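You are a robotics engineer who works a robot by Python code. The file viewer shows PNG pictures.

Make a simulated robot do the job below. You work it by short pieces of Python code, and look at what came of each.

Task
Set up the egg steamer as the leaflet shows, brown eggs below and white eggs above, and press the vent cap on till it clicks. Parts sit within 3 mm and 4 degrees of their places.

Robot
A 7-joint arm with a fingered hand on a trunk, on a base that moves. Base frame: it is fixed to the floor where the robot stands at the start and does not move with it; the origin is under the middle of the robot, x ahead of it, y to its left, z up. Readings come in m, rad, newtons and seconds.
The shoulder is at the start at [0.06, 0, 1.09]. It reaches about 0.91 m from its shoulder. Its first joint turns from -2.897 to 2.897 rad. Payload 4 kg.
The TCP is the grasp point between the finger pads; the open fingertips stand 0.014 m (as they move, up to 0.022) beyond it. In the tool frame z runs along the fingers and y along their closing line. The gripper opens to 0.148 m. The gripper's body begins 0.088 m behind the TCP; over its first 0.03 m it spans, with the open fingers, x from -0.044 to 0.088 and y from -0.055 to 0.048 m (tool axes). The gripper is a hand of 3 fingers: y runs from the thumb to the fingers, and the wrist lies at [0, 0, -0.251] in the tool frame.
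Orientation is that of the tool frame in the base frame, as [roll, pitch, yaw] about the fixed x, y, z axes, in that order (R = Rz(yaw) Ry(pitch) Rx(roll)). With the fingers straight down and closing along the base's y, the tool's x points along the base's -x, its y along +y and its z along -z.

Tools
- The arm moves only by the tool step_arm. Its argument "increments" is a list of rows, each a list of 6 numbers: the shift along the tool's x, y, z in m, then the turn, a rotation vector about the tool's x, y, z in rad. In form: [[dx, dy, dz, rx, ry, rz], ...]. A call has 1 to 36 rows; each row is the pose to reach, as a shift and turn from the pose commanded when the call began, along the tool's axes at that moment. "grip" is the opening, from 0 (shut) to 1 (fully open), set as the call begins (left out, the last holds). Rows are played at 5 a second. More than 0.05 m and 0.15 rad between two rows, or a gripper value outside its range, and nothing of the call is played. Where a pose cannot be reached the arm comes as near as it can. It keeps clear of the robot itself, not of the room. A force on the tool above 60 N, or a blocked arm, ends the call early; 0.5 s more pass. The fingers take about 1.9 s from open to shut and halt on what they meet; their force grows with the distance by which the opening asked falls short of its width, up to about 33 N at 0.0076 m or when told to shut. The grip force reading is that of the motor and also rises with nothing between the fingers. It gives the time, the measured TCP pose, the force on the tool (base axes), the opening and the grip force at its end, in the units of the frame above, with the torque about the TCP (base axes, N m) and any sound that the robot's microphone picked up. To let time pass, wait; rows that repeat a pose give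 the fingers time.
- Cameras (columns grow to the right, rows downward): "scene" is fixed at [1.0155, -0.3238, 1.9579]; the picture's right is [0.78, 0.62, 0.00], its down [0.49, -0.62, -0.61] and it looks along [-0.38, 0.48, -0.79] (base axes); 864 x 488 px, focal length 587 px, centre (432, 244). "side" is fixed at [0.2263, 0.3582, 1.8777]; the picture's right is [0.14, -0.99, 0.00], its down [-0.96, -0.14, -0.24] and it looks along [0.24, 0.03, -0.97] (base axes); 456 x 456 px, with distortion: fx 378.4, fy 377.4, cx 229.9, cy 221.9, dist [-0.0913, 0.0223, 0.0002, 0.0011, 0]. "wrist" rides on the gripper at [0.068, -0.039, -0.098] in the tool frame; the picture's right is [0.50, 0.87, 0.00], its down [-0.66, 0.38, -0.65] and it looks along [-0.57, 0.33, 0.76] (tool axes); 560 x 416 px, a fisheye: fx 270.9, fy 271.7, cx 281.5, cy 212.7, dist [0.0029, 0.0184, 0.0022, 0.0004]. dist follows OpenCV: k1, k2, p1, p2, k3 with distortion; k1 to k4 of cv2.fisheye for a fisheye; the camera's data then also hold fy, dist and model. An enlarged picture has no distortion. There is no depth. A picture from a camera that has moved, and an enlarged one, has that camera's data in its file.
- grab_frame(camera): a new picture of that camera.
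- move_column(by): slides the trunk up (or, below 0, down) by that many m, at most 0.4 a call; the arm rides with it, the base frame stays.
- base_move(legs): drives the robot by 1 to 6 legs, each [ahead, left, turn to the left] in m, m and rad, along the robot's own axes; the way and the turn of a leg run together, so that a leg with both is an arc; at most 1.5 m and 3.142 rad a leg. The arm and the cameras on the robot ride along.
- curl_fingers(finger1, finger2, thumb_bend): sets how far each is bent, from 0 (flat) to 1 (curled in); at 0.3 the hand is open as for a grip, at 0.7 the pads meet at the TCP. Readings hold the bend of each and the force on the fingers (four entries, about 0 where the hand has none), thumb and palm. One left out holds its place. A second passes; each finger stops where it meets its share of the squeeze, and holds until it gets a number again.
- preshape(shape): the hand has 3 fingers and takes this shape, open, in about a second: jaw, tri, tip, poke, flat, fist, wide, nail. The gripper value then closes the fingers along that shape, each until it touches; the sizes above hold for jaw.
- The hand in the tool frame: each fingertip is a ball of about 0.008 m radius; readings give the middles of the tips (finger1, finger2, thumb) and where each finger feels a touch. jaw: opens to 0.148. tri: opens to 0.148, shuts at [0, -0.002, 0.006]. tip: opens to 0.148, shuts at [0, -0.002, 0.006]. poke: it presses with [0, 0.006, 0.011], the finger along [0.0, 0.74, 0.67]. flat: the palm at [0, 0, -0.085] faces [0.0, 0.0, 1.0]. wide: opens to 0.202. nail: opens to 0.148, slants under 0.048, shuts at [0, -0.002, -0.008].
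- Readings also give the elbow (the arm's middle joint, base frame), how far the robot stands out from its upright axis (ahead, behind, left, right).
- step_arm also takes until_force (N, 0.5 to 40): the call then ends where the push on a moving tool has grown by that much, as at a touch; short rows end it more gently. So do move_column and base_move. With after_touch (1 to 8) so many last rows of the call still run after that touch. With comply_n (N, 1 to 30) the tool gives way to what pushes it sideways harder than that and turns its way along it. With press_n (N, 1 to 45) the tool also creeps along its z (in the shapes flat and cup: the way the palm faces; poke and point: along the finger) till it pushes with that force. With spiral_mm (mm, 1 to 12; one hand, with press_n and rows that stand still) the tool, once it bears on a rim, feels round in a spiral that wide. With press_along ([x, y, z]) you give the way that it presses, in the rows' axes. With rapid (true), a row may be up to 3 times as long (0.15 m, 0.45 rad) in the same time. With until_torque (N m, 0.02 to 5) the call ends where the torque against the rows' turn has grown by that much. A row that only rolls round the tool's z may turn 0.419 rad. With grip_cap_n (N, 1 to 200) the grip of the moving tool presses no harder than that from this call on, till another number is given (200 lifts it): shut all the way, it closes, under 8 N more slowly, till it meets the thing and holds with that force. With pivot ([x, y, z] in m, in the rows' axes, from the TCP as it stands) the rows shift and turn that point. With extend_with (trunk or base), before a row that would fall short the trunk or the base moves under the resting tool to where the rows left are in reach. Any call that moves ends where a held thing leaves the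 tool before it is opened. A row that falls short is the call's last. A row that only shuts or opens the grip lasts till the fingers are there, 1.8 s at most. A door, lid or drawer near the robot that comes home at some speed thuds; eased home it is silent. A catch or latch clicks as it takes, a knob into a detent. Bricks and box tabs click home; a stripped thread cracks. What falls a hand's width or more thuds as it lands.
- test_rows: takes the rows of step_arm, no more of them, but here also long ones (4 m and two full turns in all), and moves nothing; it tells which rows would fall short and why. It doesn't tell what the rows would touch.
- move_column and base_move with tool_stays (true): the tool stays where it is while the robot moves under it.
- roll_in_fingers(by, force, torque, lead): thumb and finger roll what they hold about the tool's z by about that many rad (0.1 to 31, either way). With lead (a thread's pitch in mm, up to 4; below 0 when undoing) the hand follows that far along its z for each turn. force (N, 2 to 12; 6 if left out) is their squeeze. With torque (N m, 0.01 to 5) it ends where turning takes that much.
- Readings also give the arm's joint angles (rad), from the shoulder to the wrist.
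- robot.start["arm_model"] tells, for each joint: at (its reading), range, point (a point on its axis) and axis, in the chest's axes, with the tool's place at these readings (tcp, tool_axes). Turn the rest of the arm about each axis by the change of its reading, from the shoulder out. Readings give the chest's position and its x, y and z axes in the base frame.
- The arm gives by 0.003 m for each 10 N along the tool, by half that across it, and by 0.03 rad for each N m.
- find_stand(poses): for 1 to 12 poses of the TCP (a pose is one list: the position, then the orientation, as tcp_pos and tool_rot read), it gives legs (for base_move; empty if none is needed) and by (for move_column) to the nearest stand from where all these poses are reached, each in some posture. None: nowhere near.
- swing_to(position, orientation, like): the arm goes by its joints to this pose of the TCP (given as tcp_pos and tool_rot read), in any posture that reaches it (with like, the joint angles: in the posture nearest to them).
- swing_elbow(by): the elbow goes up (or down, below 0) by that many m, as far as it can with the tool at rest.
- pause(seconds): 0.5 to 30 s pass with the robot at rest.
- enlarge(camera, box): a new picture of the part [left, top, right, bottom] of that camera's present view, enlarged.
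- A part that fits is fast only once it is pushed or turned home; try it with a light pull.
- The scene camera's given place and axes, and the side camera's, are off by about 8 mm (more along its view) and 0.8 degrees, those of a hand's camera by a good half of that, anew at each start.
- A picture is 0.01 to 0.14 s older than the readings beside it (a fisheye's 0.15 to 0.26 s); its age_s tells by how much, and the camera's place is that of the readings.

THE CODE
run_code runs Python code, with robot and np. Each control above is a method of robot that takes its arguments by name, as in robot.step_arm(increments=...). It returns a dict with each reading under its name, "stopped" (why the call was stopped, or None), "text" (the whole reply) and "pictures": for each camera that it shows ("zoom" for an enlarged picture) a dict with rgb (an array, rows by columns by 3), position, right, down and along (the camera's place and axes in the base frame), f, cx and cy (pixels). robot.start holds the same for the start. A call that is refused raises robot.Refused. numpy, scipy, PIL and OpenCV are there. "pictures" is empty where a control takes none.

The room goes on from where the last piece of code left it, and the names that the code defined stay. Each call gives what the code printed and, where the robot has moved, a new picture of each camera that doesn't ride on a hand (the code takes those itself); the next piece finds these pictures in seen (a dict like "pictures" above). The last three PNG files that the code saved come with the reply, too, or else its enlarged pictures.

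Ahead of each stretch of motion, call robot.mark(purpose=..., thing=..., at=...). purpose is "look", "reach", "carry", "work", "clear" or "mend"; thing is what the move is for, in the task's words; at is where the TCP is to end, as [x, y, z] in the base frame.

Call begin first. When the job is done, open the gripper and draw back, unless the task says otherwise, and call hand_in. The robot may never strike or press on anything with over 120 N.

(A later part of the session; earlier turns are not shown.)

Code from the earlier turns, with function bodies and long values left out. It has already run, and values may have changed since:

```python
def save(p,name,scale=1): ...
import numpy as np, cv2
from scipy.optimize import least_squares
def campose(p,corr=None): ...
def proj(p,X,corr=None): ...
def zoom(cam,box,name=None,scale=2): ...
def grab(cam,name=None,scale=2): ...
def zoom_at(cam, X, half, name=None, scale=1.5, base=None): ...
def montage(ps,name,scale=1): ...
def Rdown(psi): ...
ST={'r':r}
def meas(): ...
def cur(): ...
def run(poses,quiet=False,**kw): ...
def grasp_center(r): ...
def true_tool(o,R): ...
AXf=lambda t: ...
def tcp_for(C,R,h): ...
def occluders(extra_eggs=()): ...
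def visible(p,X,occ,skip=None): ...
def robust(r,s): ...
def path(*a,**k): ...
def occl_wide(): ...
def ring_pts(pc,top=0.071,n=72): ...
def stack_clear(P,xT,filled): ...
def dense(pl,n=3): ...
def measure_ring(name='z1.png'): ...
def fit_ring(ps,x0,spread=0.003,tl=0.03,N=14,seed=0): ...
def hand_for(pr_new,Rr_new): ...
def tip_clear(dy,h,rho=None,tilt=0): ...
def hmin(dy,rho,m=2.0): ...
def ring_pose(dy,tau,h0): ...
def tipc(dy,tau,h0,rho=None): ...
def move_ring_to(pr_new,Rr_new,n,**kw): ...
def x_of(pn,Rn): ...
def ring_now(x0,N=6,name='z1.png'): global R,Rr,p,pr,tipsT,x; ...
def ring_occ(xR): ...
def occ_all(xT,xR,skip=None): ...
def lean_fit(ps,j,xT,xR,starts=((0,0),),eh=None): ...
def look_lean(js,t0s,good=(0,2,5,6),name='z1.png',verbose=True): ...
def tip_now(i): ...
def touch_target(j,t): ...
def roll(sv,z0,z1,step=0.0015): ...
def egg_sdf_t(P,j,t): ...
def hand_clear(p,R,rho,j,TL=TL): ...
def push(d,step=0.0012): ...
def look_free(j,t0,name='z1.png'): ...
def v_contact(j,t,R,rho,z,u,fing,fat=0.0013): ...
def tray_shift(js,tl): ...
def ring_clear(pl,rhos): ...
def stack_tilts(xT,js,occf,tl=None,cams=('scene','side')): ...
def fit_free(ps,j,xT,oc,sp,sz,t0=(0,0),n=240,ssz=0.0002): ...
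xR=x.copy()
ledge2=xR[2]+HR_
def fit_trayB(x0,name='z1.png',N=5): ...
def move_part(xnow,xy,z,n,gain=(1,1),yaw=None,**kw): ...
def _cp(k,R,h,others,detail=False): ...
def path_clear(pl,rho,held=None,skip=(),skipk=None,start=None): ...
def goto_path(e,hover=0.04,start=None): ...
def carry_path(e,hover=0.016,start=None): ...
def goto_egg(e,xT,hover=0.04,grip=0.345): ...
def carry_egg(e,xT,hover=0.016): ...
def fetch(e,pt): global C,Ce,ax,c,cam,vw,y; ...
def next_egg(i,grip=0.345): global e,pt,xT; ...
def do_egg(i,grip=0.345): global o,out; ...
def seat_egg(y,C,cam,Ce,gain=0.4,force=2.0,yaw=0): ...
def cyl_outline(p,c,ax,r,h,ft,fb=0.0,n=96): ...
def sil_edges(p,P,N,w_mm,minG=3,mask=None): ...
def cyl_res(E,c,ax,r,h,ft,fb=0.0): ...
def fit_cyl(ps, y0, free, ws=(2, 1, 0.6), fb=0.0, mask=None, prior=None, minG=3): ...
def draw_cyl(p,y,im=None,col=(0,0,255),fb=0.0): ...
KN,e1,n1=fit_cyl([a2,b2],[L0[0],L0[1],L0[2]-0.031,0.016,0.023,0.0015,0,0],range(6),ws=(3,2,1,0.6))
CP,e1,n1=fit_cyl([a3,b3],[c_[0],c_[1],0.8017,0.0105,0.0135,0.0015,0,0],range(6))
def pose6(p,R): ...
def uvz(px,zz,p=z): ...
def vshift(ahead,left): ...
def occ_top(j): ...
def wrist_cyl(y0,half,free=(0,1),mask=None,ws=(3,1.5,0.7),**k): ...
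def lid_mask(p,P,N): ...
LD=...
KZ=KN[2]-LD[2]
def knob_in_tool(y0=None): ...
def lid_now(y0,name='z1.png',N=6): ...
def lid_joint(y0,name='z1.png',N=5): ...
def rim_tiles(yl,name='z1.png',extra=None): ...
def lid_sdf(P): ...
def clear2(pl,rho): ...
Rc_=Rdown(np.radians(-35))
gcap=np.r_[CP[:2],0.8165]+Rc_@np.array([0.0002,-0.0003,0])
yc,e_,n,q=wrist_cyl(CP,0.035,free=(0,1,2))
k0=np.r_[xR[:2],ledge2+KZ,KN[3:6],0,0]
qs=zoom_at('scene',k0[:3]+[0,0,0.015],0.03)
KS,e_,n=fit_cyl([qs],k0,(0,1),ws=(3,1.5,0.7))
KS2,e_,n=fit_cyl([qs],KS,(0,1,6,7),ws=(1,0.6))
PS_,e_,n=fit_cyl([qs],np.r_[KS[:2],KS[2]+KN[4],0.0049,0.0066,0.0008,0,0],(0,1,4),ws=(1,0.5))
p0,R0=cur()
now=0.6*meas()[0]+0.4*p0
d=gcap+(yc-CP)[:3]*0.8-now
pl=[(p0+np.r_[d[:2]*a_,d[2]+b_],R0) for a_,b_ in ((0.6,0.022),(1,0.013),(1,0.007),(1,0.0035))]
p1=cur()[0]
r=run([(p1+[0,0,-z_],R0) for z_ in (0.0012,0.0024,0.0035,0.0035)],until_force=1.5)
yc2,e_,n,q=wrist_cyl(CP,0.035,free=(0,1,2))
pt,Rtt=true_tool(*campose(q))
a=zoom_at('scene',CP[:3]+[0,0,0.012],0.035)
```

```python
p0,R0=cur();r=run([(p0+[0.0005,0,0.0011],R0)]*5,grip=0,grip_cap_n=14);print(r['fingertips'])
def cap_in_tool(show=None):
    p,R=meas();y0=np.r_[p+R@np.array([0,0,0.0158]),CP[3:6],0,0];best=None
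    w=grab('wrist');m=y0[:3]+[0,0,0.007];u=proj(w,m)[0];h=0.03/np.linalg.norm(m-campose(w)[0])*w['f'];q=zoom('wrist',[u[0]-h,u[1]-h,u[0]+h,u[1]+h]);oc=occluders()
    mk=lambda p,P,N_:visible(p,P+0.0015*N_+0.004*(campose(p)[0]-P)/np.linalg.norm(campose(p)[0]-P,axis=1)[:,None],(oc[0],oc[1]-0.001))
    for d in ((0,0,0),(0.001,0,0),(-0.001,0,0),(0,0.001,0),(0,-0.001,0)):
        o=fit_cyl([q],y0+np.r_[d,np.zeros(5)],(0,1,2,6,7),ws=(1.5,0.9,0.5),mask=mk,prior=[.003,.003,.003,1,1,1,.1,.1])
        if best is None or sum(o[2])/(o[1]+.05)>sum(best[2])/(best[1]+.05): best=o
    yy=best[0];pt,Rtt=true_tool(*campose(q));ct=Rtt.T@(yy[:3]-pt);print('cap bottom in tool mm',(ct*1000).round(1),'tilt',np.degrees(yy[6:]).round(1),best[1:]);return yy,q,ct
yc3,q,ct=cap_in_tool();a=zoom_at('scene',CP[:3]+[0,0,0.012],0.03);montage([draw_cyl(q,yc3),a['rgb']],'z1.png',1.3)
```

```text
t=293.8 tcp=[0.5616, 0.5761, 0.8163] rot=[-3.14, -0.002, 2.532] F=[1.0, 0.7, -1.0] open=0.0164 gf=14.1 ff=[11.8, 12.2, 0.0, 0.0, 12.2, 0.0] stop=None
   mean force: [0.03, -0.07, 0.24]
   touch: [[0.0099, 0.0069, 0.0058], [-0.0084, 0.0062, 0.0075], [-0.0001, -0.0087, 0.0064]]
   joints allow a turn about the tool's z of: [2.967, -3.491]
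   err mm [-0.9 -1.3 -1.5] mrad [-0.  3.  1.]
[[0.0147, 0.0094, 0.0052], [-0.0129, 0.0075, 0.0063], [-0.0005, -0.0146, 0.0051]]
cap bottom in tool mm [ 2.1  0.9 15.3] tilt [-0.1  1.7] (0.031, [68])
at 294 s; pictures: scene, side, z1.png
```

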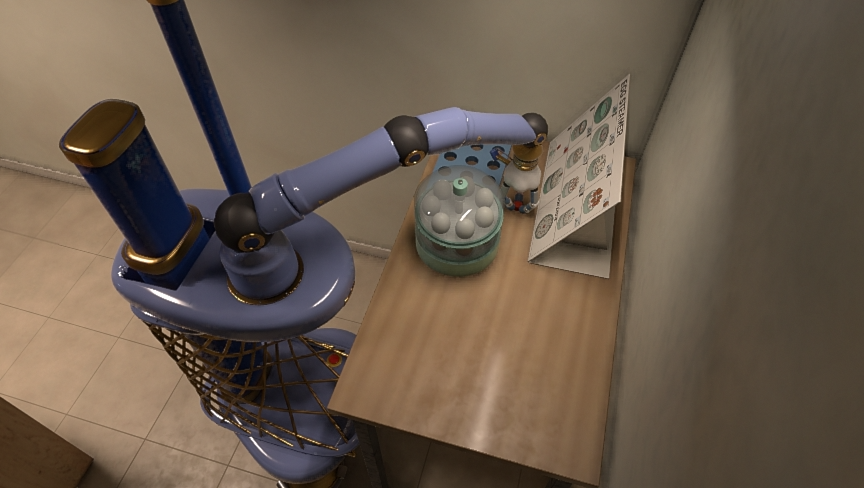

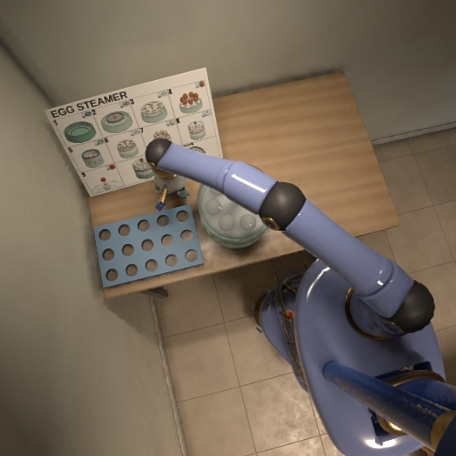

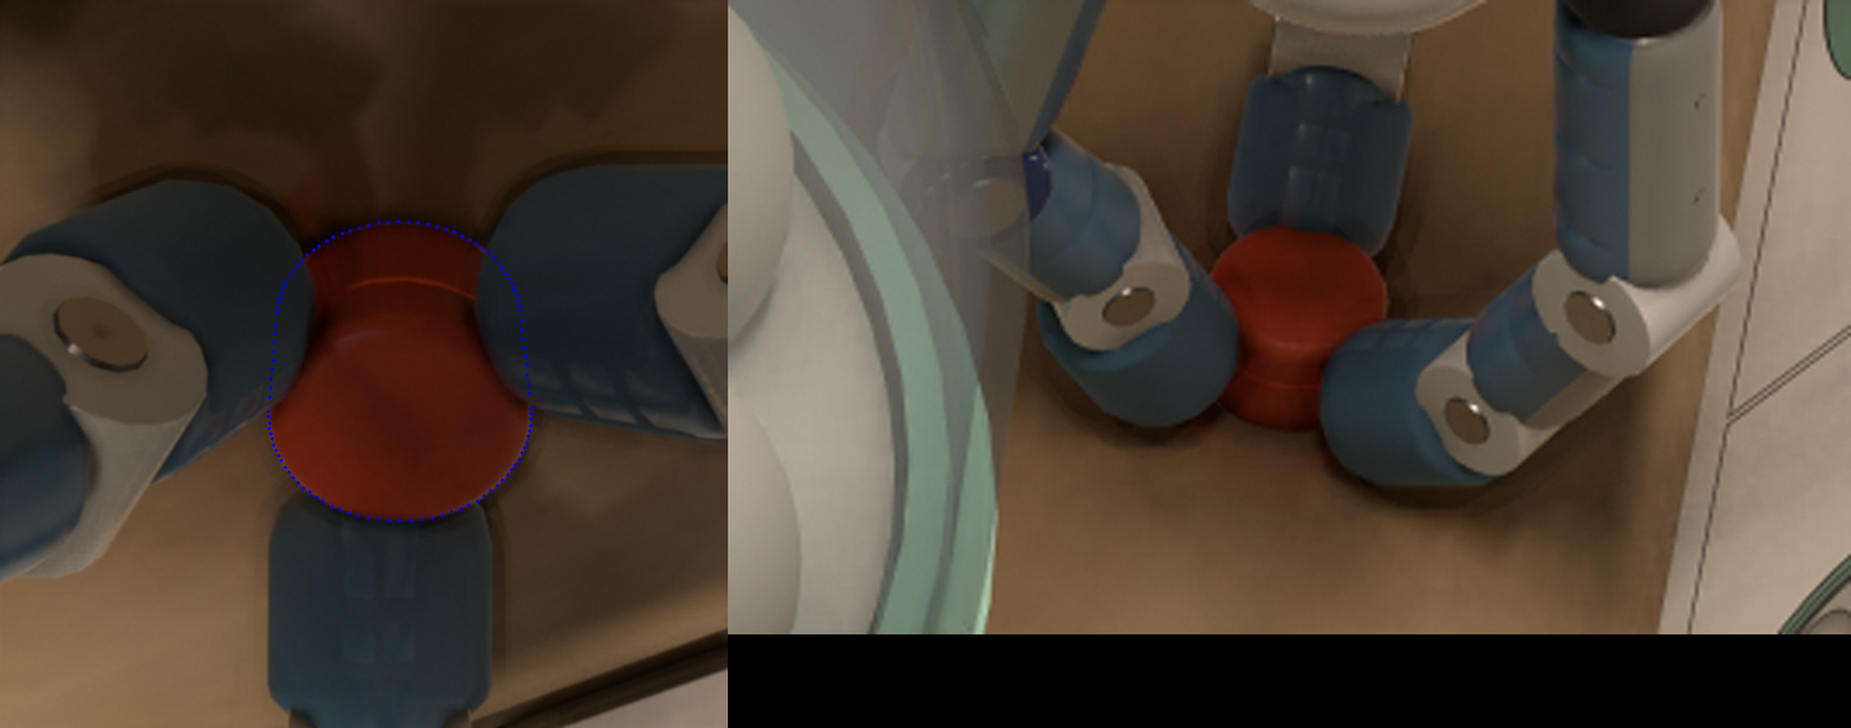

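```python
PIN=np.r_[0.5*(KS[:2]+PS_[:2]),PS_[2]+PS_[4]];print(PIN)
p0,R0=cur();tg=PIN+[0,0,0.009]-R0@ct
robot.mark(purpose='carry',thing='vent cap',at=list(map(float,tg-[0,0,0.0156])))
pl=path([(np.r_[p0[:2]+[-0.004,0],1.068],None),(np.r_[tg[:2],1.068],None),(tg,None)],blend=[0.075,0.018],vmax=0.04,acc=0.013)
print(len(pl),clear2(pl,17))
r=run(pl+[pl[-1]])
def cap_vs_pin(name='z1.png'):
    yy,q,ct=cap_in_tool();oc=occluders();p,R=meas()
    capo=(np.vstack([oc[0],yy[:3]+[0,0,0.004],yy[:3]+[0,0,0.011]]),np.r_[oc[1]-0.001,0.0125,0.0125])
    mk=lambda p,P,N_:visible(p,P+0.001*N_,capo)
    w=grab('wrist');m=KS[:3]+[0,0,0.022];u=proj(w,m)[0];h=0.036/np.linalg.norm(m-campose(w)[0])*w['f'];qk=zoom('wrist',[u[0]-h,u[1]-h,u[0]+h,u[1]+h])
    best=None
    for d in ((0,0,0),(0.002,0,0),(-0.002,0,0),(0,0.002,0),(0,-0.002,0)):
        v=KS[:3]+d;v0=KS[:3].copy();z_=np.array([0,0,1.])
        for w_ in (2,1,0.5):
            E=sil_edges(qk,*cyl_outline(qk,v,z_,*KN[3:6]),w_,3,mk);Ep=sil_edges(qk,*cyl_outline(qk,v+[0,0,KN[4]],z_,*PS_[3:6]),min(w_,1),3,mk)
            s=least_squares(lambda v:np.r_[robust(np.r_[cyl_res(E,v,z_,*KN[3:6]),cyl_res(Ep,v+[0,0,KN[4]],z_,*PS_[3:6])],0.15),(v-v0)/0.003*0.2],v,x_scale=0.001);v=s.x
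        sc=(np.abs(s.fun)<0.12).sum()
        if best is None or sc>best[0]: best=(sc,v,len(E[1]),len(Ep[1]))
    v=best[1];pinw=v+[0,0,KN[4]+PS_[4]]
    print('wrist: cap-pin mm',((yy[:3]-pinw)*1000).round(2),'knob seen-map',((v-KS[:3])*1000).round(1),best[0],best[2:])
    qs=zoom_at('scene',PIN+[0,0,0.008],0.03);mk2=lambda p,P,N_:visible(p,P+0.0015*N_+0.004*(campose(p)[0]-P)/np.linalg.norm(campose(p)[0]-P,axis=1)[:,None],(oc[0],oc[1]-0.001))
    c0=np.r_[PIN+yy[:3]-pinw,yy[3:]];ys,e_,n=fit_cyl([qs],c0,(0,1,2),ws=(1.5,1,0.5),mask=mk2,prior=[.001,.001,.001,1,1,1,1,1])
    print('scene: cap-pin mm',((ys[:3]-PIN)*1000).round(2),e_,n)
    if name: montage([draw_cyl(qk,np.r_[v+[0,0,KN[4]],PS_[3:]],draw_cyl(qk,np.r_[v,KN[3:]],draw_cyl(qk,yy))),draw_cyl(qs,ys,draw_cyl(qs,KS))],name,1.3)
    return yy[:3]-pinw,ys[:3]-PIN,yy[6:]
dw,ds,tc=cap_vs_pin()
```

```text
[0.5123218  0.38858732 1.02497938]
16 [(35, 24), (35, 36), (35, 53), (35, 73), (46, 93), (68, 113), (82, 137), (84, 164), (74, 187), (61, 206), (40, 224), (29, 237), (26, 245), (18, 243), (14, 241), (13, 240)]
t=297.3 tcp=[0.514, 0.3857, 1.0476] rot=[-3.14, -0.002, 2.532] F=[0.1, -0.2, -0.1] open=0.0158 gf=14.1 ff=[13.0, 12.5, 0.0, 0.0, 11.3, 0.0] stop=None
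   touch: [[0.0101, 0.0076, 0.0055], [-0.009, 0.0061, 0.0071], [0.0005, -0.0091, 0.0062]]
   joints allow a turn about the tool's z of: [2.967, -4.014]
   err mm [ 0.5 -0.9 -1.6] mrad [-0.  3.  1.]
cap bottom in tool mm [ 0.2 -0.9 17.5] tilt [-0.4  2.8] (0.083, [21])
wrist: cap-pin mm [ 1.55 -3.01  4.37] knob seen-map [0.5 2.4 1.2] 84 (59, 31)
scene: cap-pin mm [ 0.01 -4.39  4.19] 0.159 [15]
at 297 s; pictures: scene, side, z1.png
```

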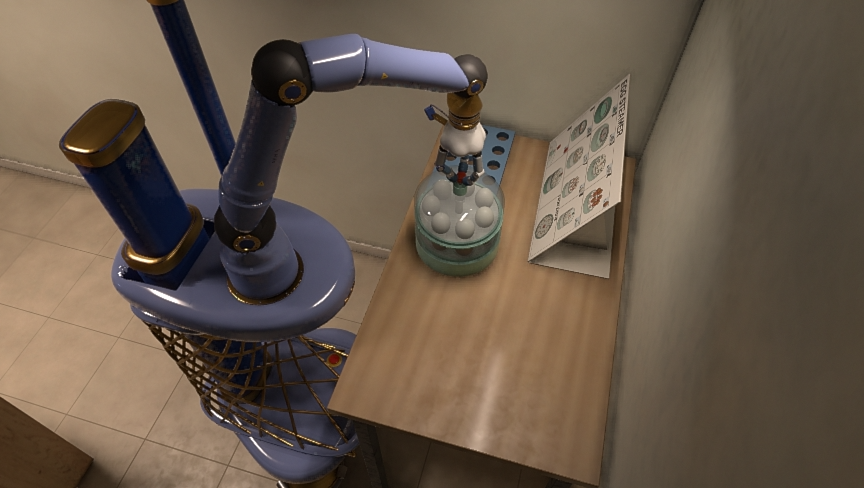

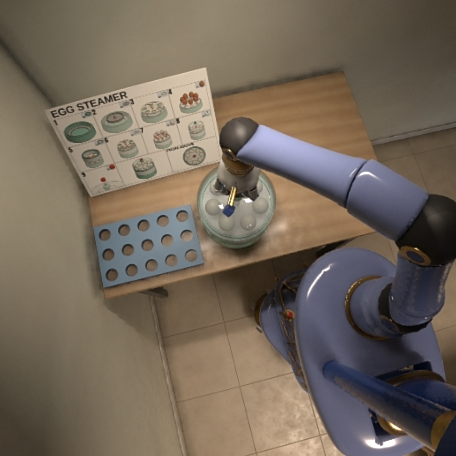

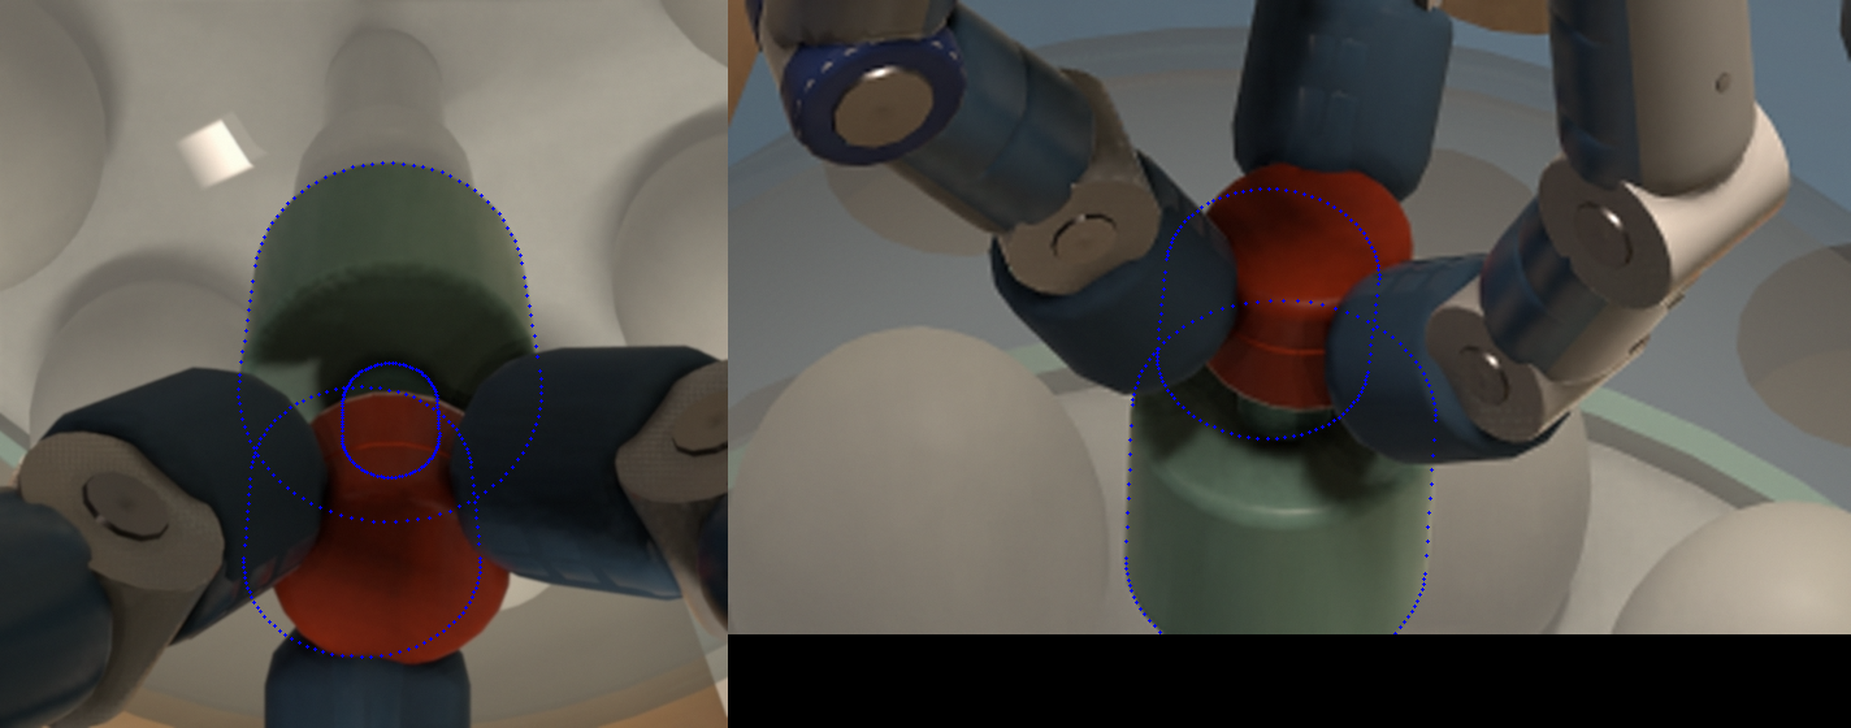

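```python
CT=np.array([0.0021,0.0009,0.0153])
def cap_in_tool(show=None):
    w=grab('wrist');p,R=true_tool(*campose(w));y0=np.r_[p+R@CT,CP[3:6],0,0];best=None
    m=y0[:3]+[0,0,0.007];u=proj(w,m)[0];h=0.03/np.linalg.norm(m-campose(w)[0])*w['f'];q=zoom('wrist',[u[0]-h,u[1]-h,u[0]+h,u[1]+h]);oc=occluders()
    mk=lambda p,P,N_:visible(p,P+0.0015*N_+0.004*(campose(p)[0]-P)/np.linalg.norm(campose(p)[0]-P,axis=1)[:,None],(oc[0],oc[1]-0.001))
    for d in ((0,0,0),(0.001,0,0),(-0.001,0,0),(0,0.001,0),(0,-0.001,0)):
        o=fit_cyl([q],y0+np.r_[d,np.zeros(5)],(0,1,2,6,7),ws=(1.5,0.9,0.5),mask=mk,prior=[.003,.003,.003,1,1,1,.1,.1])
        if best is None or sum(o[2])/(o[1]+.05)>sum(best[2])/(best[1]+.05): best=o
    yy=best[0];pt,Rtt=true_tool(*campose(q));ct=Rtt.T@(yy[:3]-pt);print('cap bottom in tool mm',(ct*1000).round(1),'tilt',np.degrees(yy[6:]).round(1),best[1:]);return yy,q,ct
dw,ds,tc=cap_vs_pin()
```

```text
cap bottom in tool mm [ 1.8  1.6 15.5] tilt [ 0.8 -2.9] (0.033, [60])
wrist: cap-pin mm [ 1.62 -0.03  6.43] knob seen-map [0.5 2.4 1.2] 90 (59, 38)
scene: cap-pin mm [ 2.35 -0.35  6.23] 0.068 [59]
at 297 s; pictures: z1.png
```

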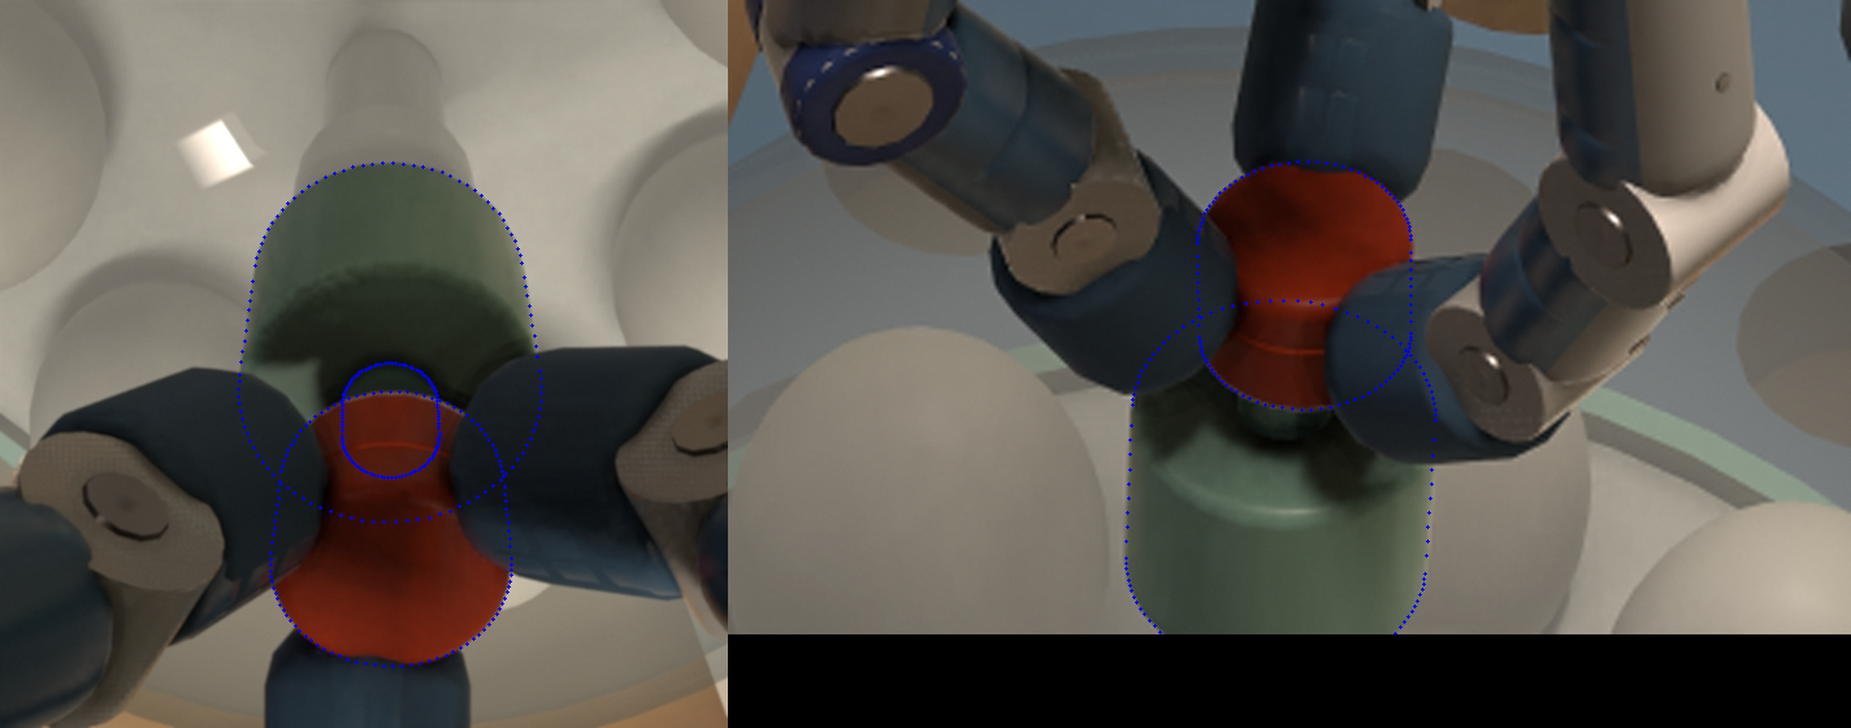

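```python
def cap_joint(c0,t0,name='z1.png'):
    oc=occluders();mk=lambda p,P,N_:visible(p,P+0.0015*N_+0.004*(campose(p)[0]-P)/np.linalg.norm(campose(p)[0]-P,axis=1)[:,None],(oc[0],oc[1]-0.001))
    yy,q,ct=cap_in_tool();qs=zoom_at('scene',c0+[0,0,0.006],0.025)
    v=np.r_[c0,yy[:3],t0];v0=v.copy()
    for w_ in (1,0.6,0.4):
        ax=AXf(v[6:]);Es_=sil_edges(qs,*cyl_outline(qs,v[:3],ax,*CP[3:6],n=160),w_,4,mk);Ew=sil_edges(q,*cyl_outline(q,v[3:6],ax,*CP[3:6],n=160),w_,4,mk)
        s=least_squares(lambda v:np.r_[robust(np.r_[cyl_res(Es_,v[:3],AXf(v[6:]),*CP[3:6]),cyl_res(Ew,v[3:6],AXf(v[6:]),*CP[3:6])],0.1),(v-v0)/np.r_[.001,.001,.0005,.001,.001,.0005,.2,.2]*0.2],v,x_scale=[.001]*6+[.03]*2);v=s.x
    print('cap-pin (scene)',((v[:3]-PIN)*1000).round(2),'tilt',np.degrees(v[6:]).round(1),len(Es_[1]),len(Ew[1]),np.median(np.abs(s.fun)).round(3))
    if name: montage([draw_cyl(q,np.r_[v[3:6],CP[3:6],v[6:]]),draw_cyl(qs,np.r_[v[:3],CP[3:6],v[6:]])],name,1.3)
    return v
v=cap_joint(PIN+ds,tc);v=cap_joint(PIN+ds,np.zeros(2))
```

```text
cap bottom in tool mm [ 1.9  1.6 15.5] tilt [ 0.8 -2.6] (0.031, [61])
cap-pin (scene) [ 2.1  -0.52  6.39] tilt [ 1.1 -0.2] 94 96 0.06
cap bottom in tool mm [ 1.8  1.6 15.5] tilt [ 0.7 -2.7] (0.032, [60])
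cap-pin (scene) [ 2.11 -0.51  6.38] tilt [ 1.  -0.3] 96 96 0.054
at 297 s; pictures: z1.png
```

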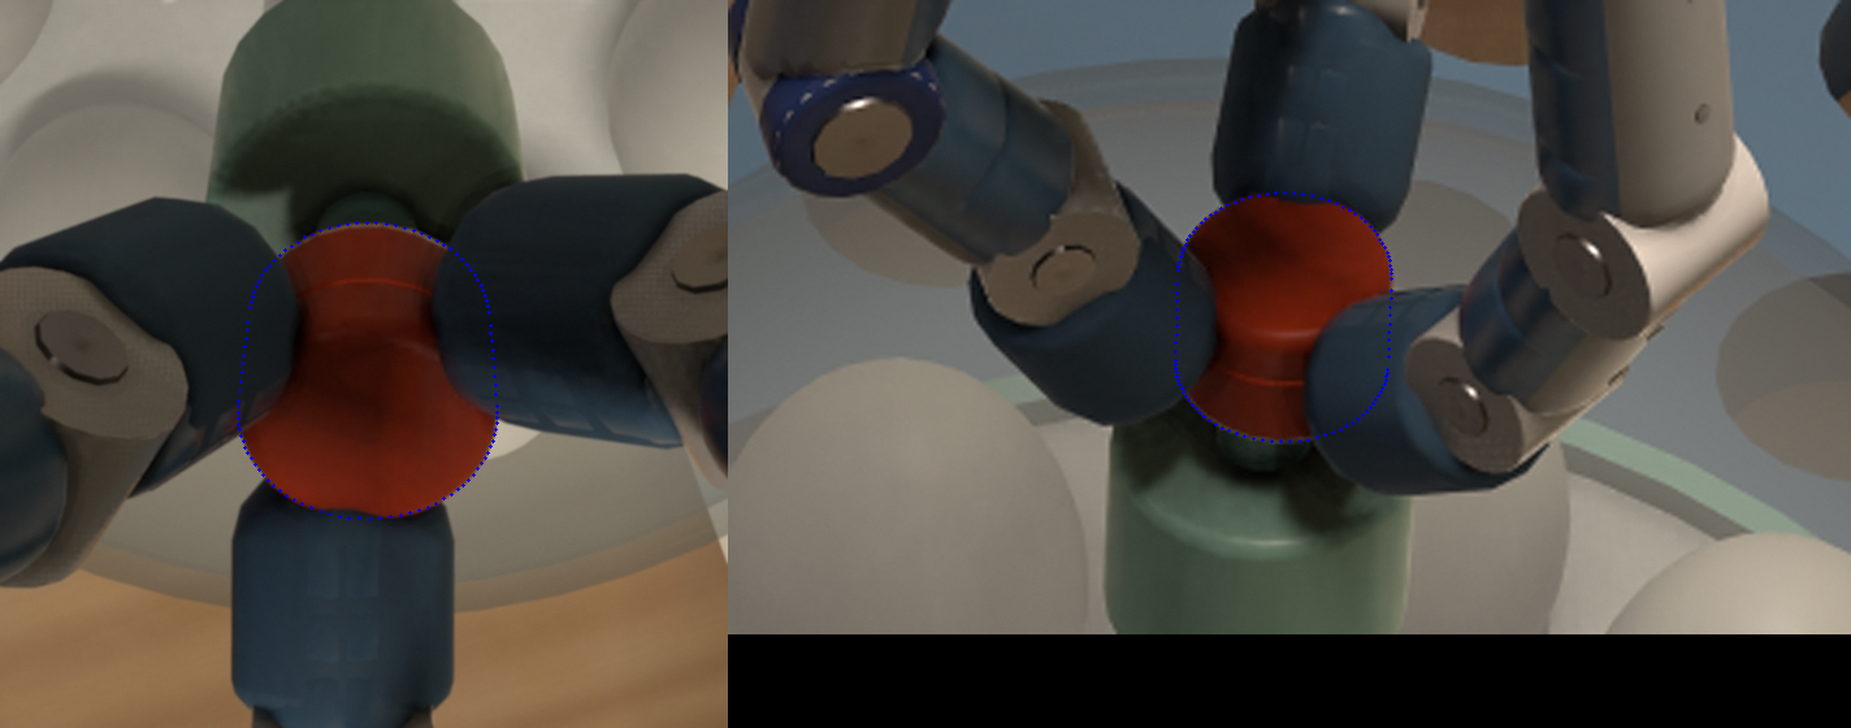

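```python
CT=np.array([0.0018,0.0016,0.0155]);p0,R0=cur();d=np.array([-0.0019,0.0003,-0.0042])
r=run([(p0+d*np.array([a_,a_,b_]),R0) for a_,b_ in ((0.6,0.3),(1,0.65),(1,1),(1,1))])
dw,ds,tc=cap_vs_pin()
```

```text
t=298.3 tcp=[0.5117, 0.3876, 1.0447] rot=[-3.14, -0.002, 2.532] F=[0.1, -0.6, -0.4] open=0.0157 gf=14.1 ff=[13.1, 12.4, 0.0, 0.0, 11.3, 0.0] stop=None
   touch: [[0.0097, 0.0074, 0.0063], [-0.0086, 0.0063, 0.0069], [-0.0004, -0.01, 0.0055]]
   joints allow a turn about the tool's z of: [2.967, -4.014]
   err mm [ 0.1  0.7 -0.3] mrad [-0.  3.  1.]
cap bottom in tool mm [ 1.9  1.7 15.6] tilt [ 0.7 -2.5] (0.032, [60])
wrist: cap-pin mm [-0.12  0.7   2.21] knob seen-map [0.9 0.5 0.3] 56 (54, 0)
scene: cap-pin mm [0.58 0.2  2.24] 0.085 [57]
at 298 s; pictures: scene, side, z1.png
```

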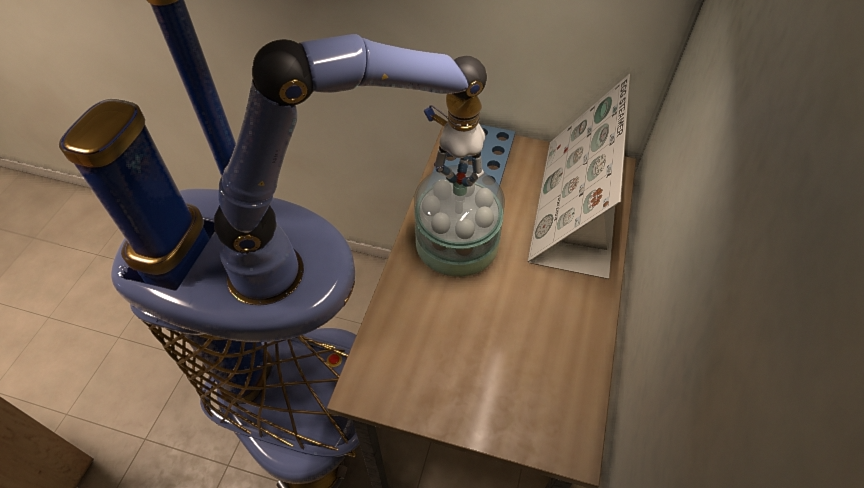

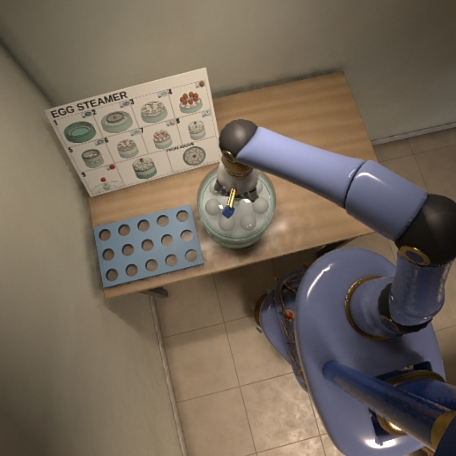

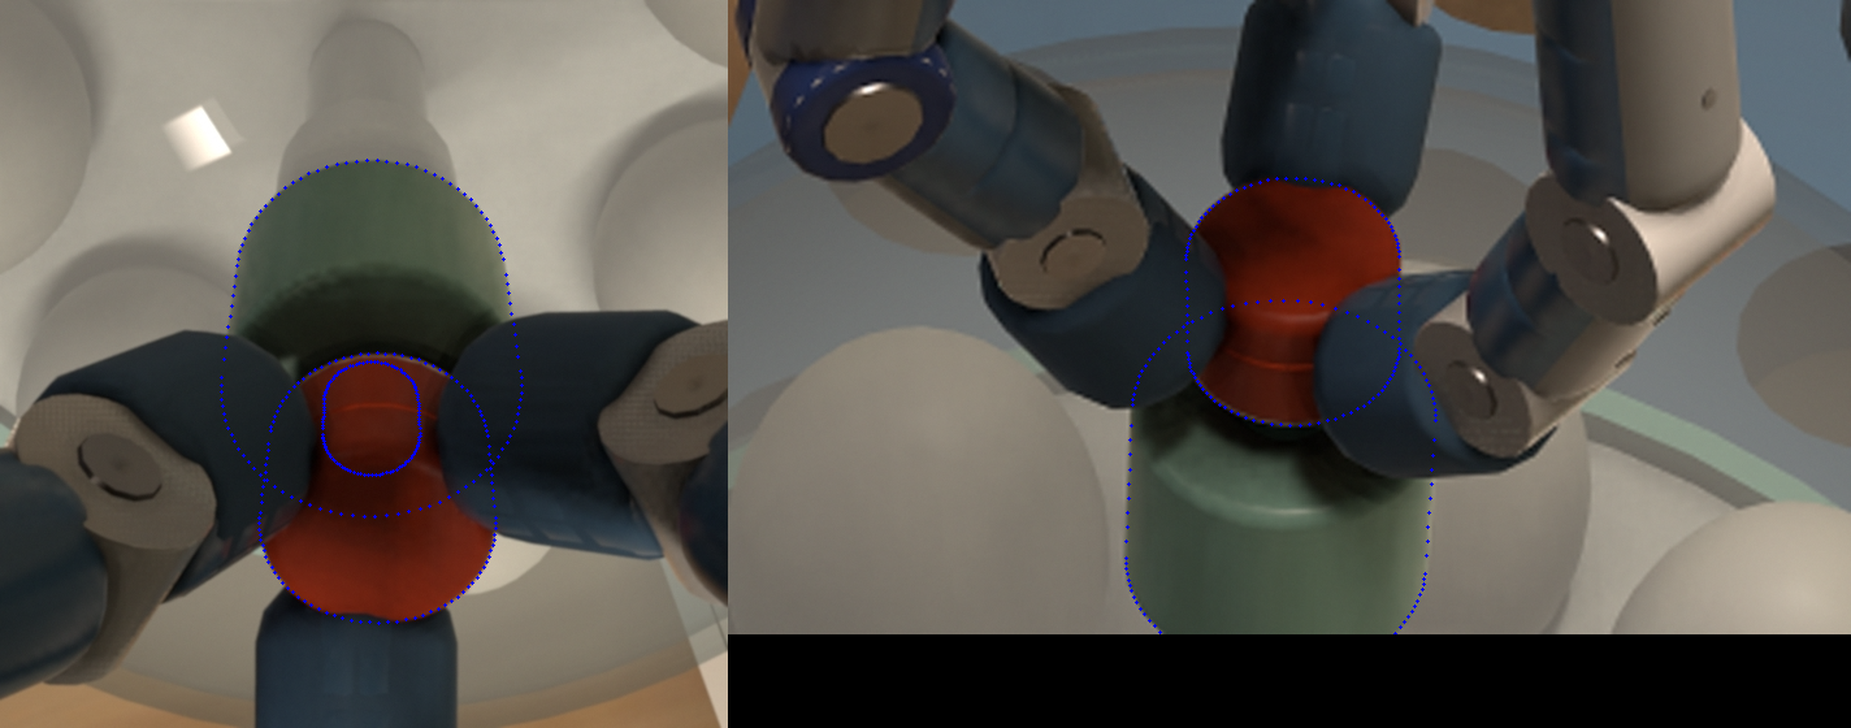

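```python
p0,R0=cur();z_h=meas()[0][2]
robot.mark(purpose='work',thing='vent cap',at=list(map(float,p0+[0,0,-0.0088])))
pl=[(p0+np.r_[-0.0002,-0.0005,-0.0012*k],R0) for k in range(1,10)]
r=run(pl,until_force=4)
if r['stopped']: ST['cmd']=(np.r_[pl[0][0][:2],meas()[0][2]],R0)
print('down mm',round((z_h-meas()[0][2])*1000,1));print(r['text'])
dw,ds,tc=cap_vs_pin()
```

```text
t=300.6 tcp=[0.5124, 0.3867, 1.0377] rot=[-3.14, -0.002, 2.532] F=[1.1, 0.3, 1.6] open=0.0155 gf=14.3 ff=[14.1, 13.3, 0.0, 0.1, 11.7, 0.0] stop=stopped in row 9: the force on the tool changed by as much as was asked; the commanded pose now lies on the row's line, as far along as the tool got
   touch: [[0.0096, 0.0076, 0.006], [-0.0089, 0.0056, 0.0073], [0.0001, -0.0084, 0.0061]]
   joints allow a turn about the tool's z of: [2.967, -4.014]
   stopped in row 9: the force on the tool changed by as much as was asked; the commanded pose now lies on the row's line, as far along as the tool got
   err mm [1.  0.3 3.5] mrad [-0.  3.  1.]
down mm 7.0
t: 300.6
tcp_pos: [0.5124, 0.3867, 1.0377]
tool_rot: [-3.14, -0.002, 2.532]
wrist_force: [1.1, 0.3, 1.6]
wrist_torque: [-0.03, 0.0, -0.01]
opening: 0.0155
grasp_force: 14.3
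shape: jaw
bend: [0.65, 0.66, 0.66]
finger forces: [14.1, 13.3, 0.0, 0.1, 11.7, 0.0]
fingertips: [[0.0142, 0.0097, 0.0055], [-0.0129, 0.0075, 0.0063], [0.0002, -0.013, 0.0047]]
touch: [[0.0096, 0.0076, 0.006], [-0.0089, 0.0056, 0.0073], [0.0001, -0.0084, 0.0061]]
joint angles: [-0.524, 0.312, 0.175, 1.723, -0.056, 1.112, 0.15]
elbow: [0.3747, 0.111, 1.3971]
joints allow a turn about the tool's z of: [2.967, -4.014]
trunk travel left (down, up): [-0.525, 0.065]
robot x, y, heading: [0.2433, -0.0212, 0.397]
stands out: [0.464, 0.337, 0.342, 0.308]
chest position: [0.2419, -0.0242, 1.0896]
chest axes: [[0.9219, 0.3875, 0.0], [-0.3875, 0.9219, -0.0001], [-0.0001, 0.0, 1.0]]
stopped in row 9: the force on the tool changed by as much as was asked; the commanded pose now lies on the row's line, as far along as the tool got
cap bottom in tool mm [ 1.8  1.7 15.6] tilt [ 0.1 -1.6] (0.032, [59])
wrist: cap-pin mm [ 0.1  -0.13 -5.7 ] knob seen-map [-0.5  0.3  2.8] 50 (48, 0)
scene: cap-pin mm [-0.33  0.27 -5.39] 0.072 [54]
at 301 s; pictures: scene, side, z1.png
```

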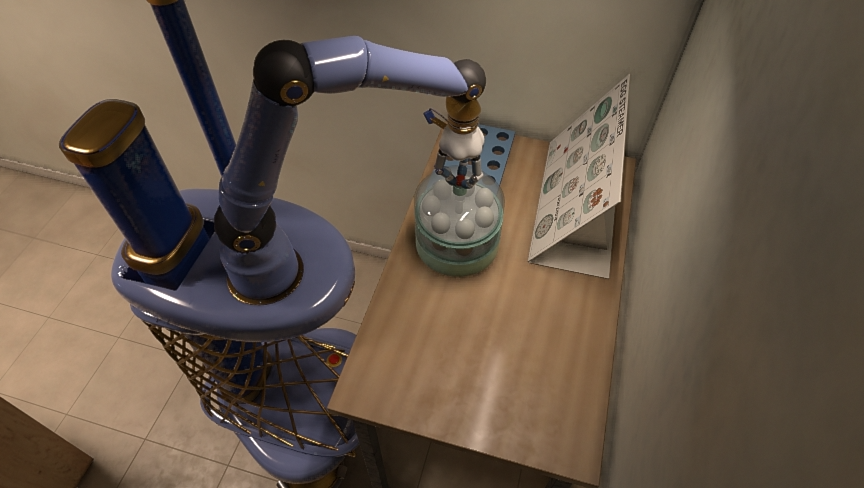

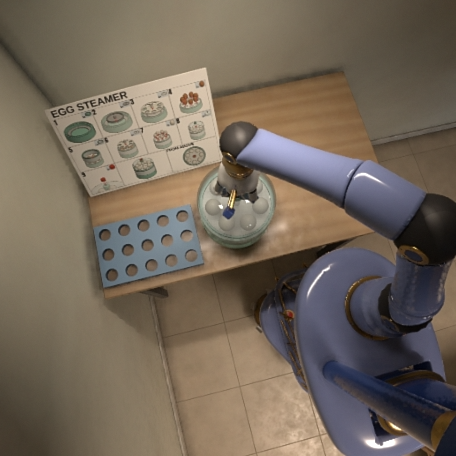

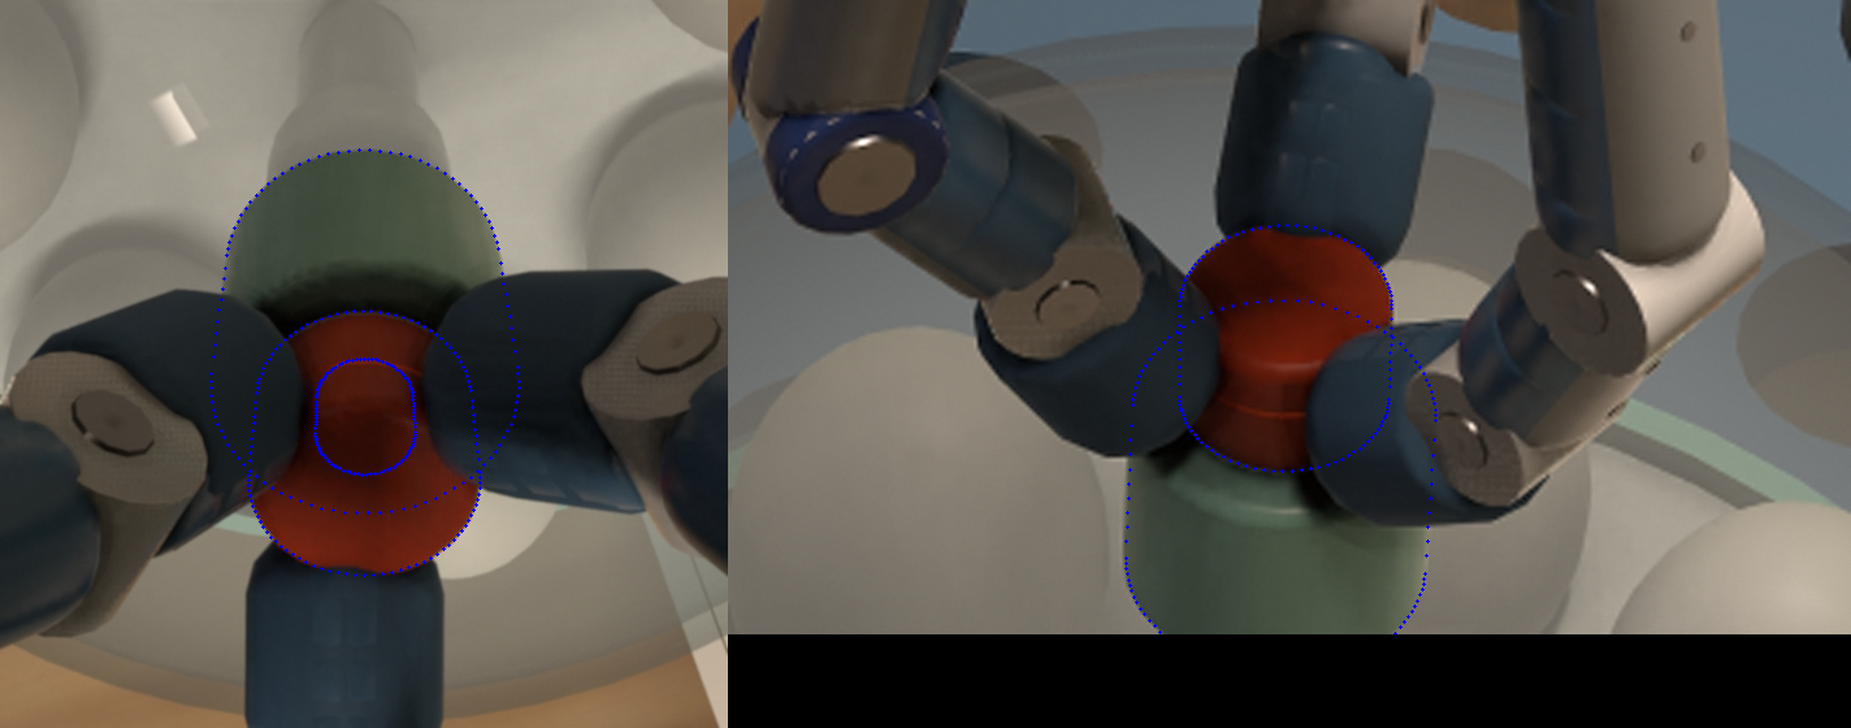

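```python
p0,R0=cur();z_h=meas()[0][2]
pl=[(p0+np.r_[0,0,-0.001*k],R0) for k in range(1,9)]
r=run(pl,until_force=16,grip_cap_n=20,quiet=True)
if r['stopped']: ST['cmd']=(np.r_[pl[0][0][:2],meas()[0][2]],R0)
print('down mm',round((z_h-meas()[0][2])*1000,1));print(r['text']);print([k for k in r])
dw,ds,tc=cap_vs_pin()
```

```text
down mm 3.0
t: 302.4
tcp_pos: [0.5113, 0.3878, 1.0347]
tool_rot: [3.14, -0.003, 2.531]
wrist_force: [-0.1, -0.6, 15.0]
wrist_torque: [-0.05, 0.01, 0.02]
opening: 0.0167
grasp_force: 20.0
shape: jaw
bend: [0.66, 0.66, 0.66]
finger forces: [22.2, 22.3, 0.0, 0.0, 21.0, 0.0]
fingertips: [[0.0142, 0.0097, 0.0055], [-0.0129, 0.0075, 0.0063], [-0.0002, -0.0128, 0.0044]]
touch: [[0.0104, 0.0075, 0.0067], [-0.0106, 0.0062, 0.006], [-0.0002, -0.0088, 0.0065]]
joint angles: [-0.525, 0.316, 0.175, 1.73, -0.058, 1.1, 0.152]
elbow: [0.3764, 0.1133, 1.3966]
joints allow a turn about the tool's z of: [2.967, -4.014]
trunk travel left (down, up): [-0.525, 0.065]
robot x, y, heading: [0.2433, -0.0212, 0.397]
stands out: [0.464, 0.337, 0.341, 0.308]
chest position: [0.2413, -0.0245, 1.0895]
chest axes: [[0.9219, 0.3875, 0.0007], [-0.3875, 0.9219, 0.0004], [-0.0005, -0.0007, 1.0]]
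heard: snap
['stopped', 'text', 't', 'tcp_pos', 'tool_rot', 'wrist_force', 'wrist_torque', 'opening', 'grasp_force', 'shape', 'bend', 'finger forces', 'fingertips', 'touch', 'joint angles', 'elbow', "joints allow a turn about the tool's z of", 'trunk travel left (down, up)', 'robot x, y, heading', 'stands out', 'chest position', 'chest axes', 'heard', 'pictures']
cap bottom in tool mm [ 1.6  1.9 14.7] tilt [-0.  -0.9] (0.049, [62])
wrist: cap-pin mm [ 0.44 -0.05 -7.12] knob seen-map [-1.3  0.5  2.5] 49 (47, 0)
scene: cap-pin mm [-0.11  0.2  -6.51] 0.028 [55]
at 302 s; pictures: scene, side, z1.png
```

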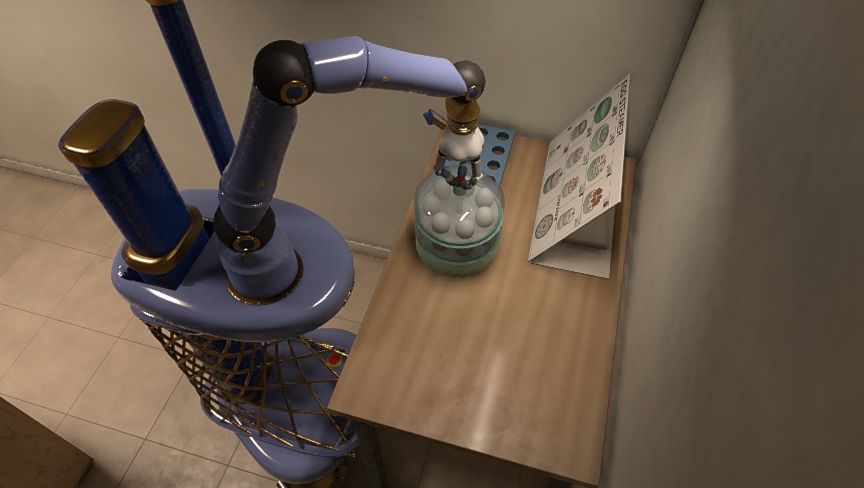

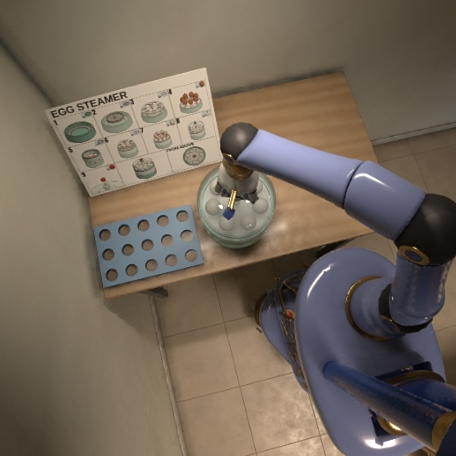

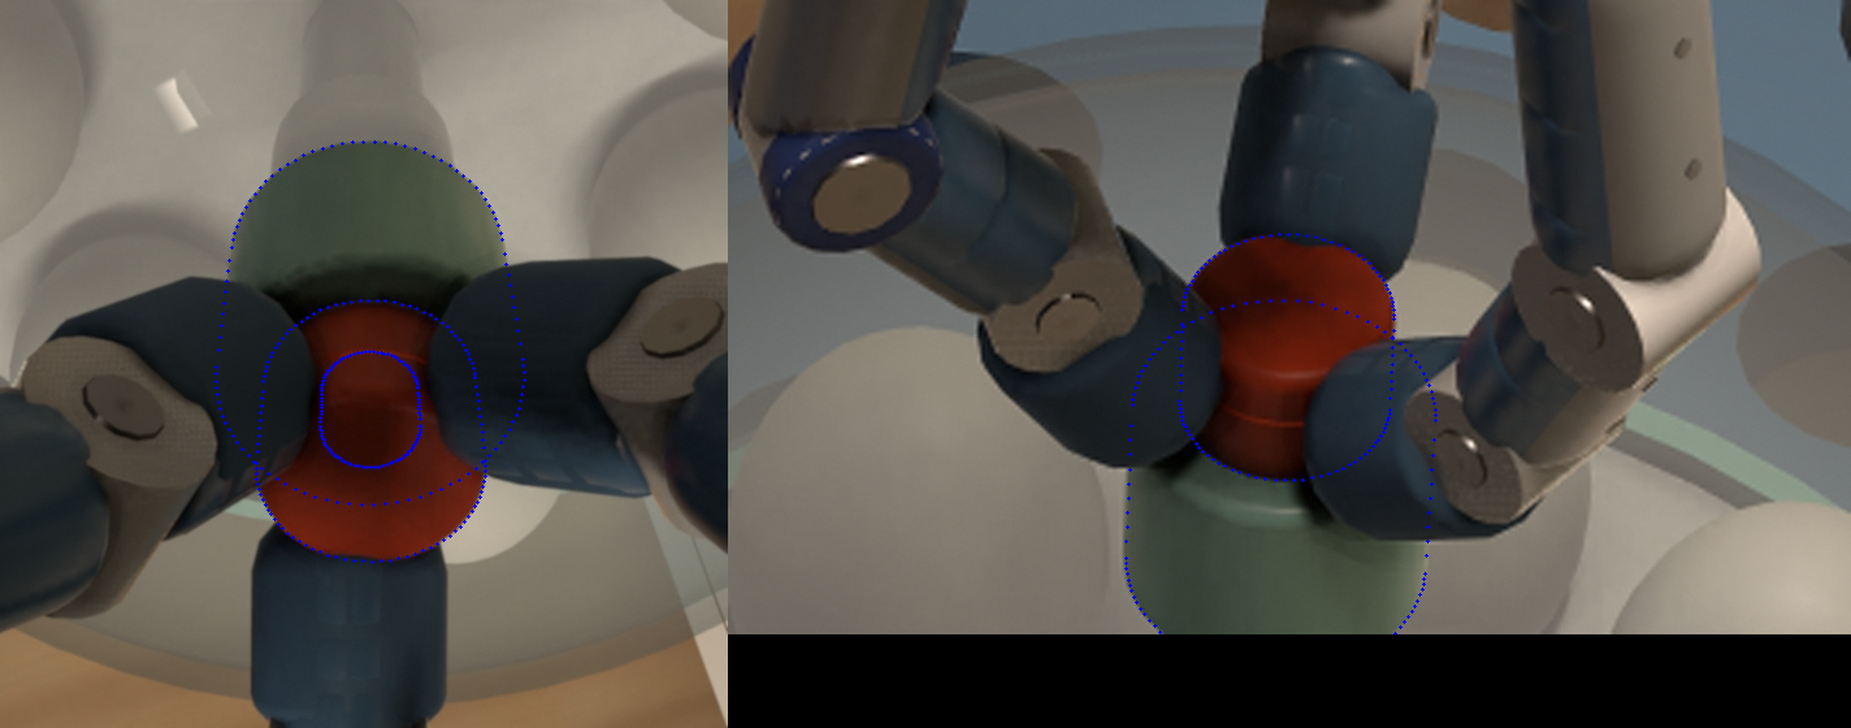

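```python
p0,R0=cur();z_h=meas()[0][2]
robot.mark(purpose='work',thing='vent cap',at=list(map(float,meas()[0]+[0,0,0.003])))
r=run([(p0+[0,0,z_],R0) for z_ in (0.002,0.004,0.0055,0.0068,0.0078,0.0078,0.0078)],quiet=True)
print('up mm',round((meas()[0][2]-z_h)*1000,1));print(r['text'].split('joint angles')[0],r.get('heard'))
dw,ds,tc=cap_vs_pin()
qs=zoom_at('scene',KS[:3]+[0,0,0.015],0.03);oc=occluders()
K2,e_,n=fit_cyl([qs],KS+np.r_[0,0,0.001,np.zeros(5)],(0,1,2),ws=(2,1,0.6),prior=[.0003,.0003,.005,1,1,1,1,1],mask=lambda p,P,N_:P[:,2]<KS[2]+0.016);print('knob moved',((K2-KS)[:3]*1000).round(2),e_,n)
```

```text
up mm 0.3
t: 303.9
tcp_pos: [0.5118, 0.386, 1.035]
tool_rot: [-3.14, 0.0, 2.532]
wrist_force: [-0.1, 0.0, -1.0]
mean force: [0.0, -0.4, -1.29]
wrist_torque: [-0.02, 0.02, 0.01]
opening: 0.0158
grasp_force: 20.2
shape: jaw
bend: [0.66, 0.66, 0.66]
finger forces: [19.5, 18.2, 0.0, 0.0, 15.6, 0.1]
fingertips: [[0.0142, 0.0097, 0.0055], [-0.0125, 0.0085, 0.0068], [0.0, -0.0132, 0.0052]]
touch: [[0.0101, 0.0069, 0.0056], [-0.0085, 0.0065, 0.0064], [-0.0005, -0.009, 0.0062]]
 None
cap bottom in tool mm [ 1.6  1.8 15.9] tilt [-0.3 -1.6] (0.036, [56])
wrist: cap-pin mm [ 0.4  -0.11 -6.81] knob seen-map [-0.6  0.4  2.4] 50 (48, 0)
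scene: cap-pin mm [-0.06  0.08 -6.36] 0.042 [57]
knob moved [-0.22 -0.19  0.27] 0.048 [57]
at 304 s; pictures: scene, side, z1.png
```

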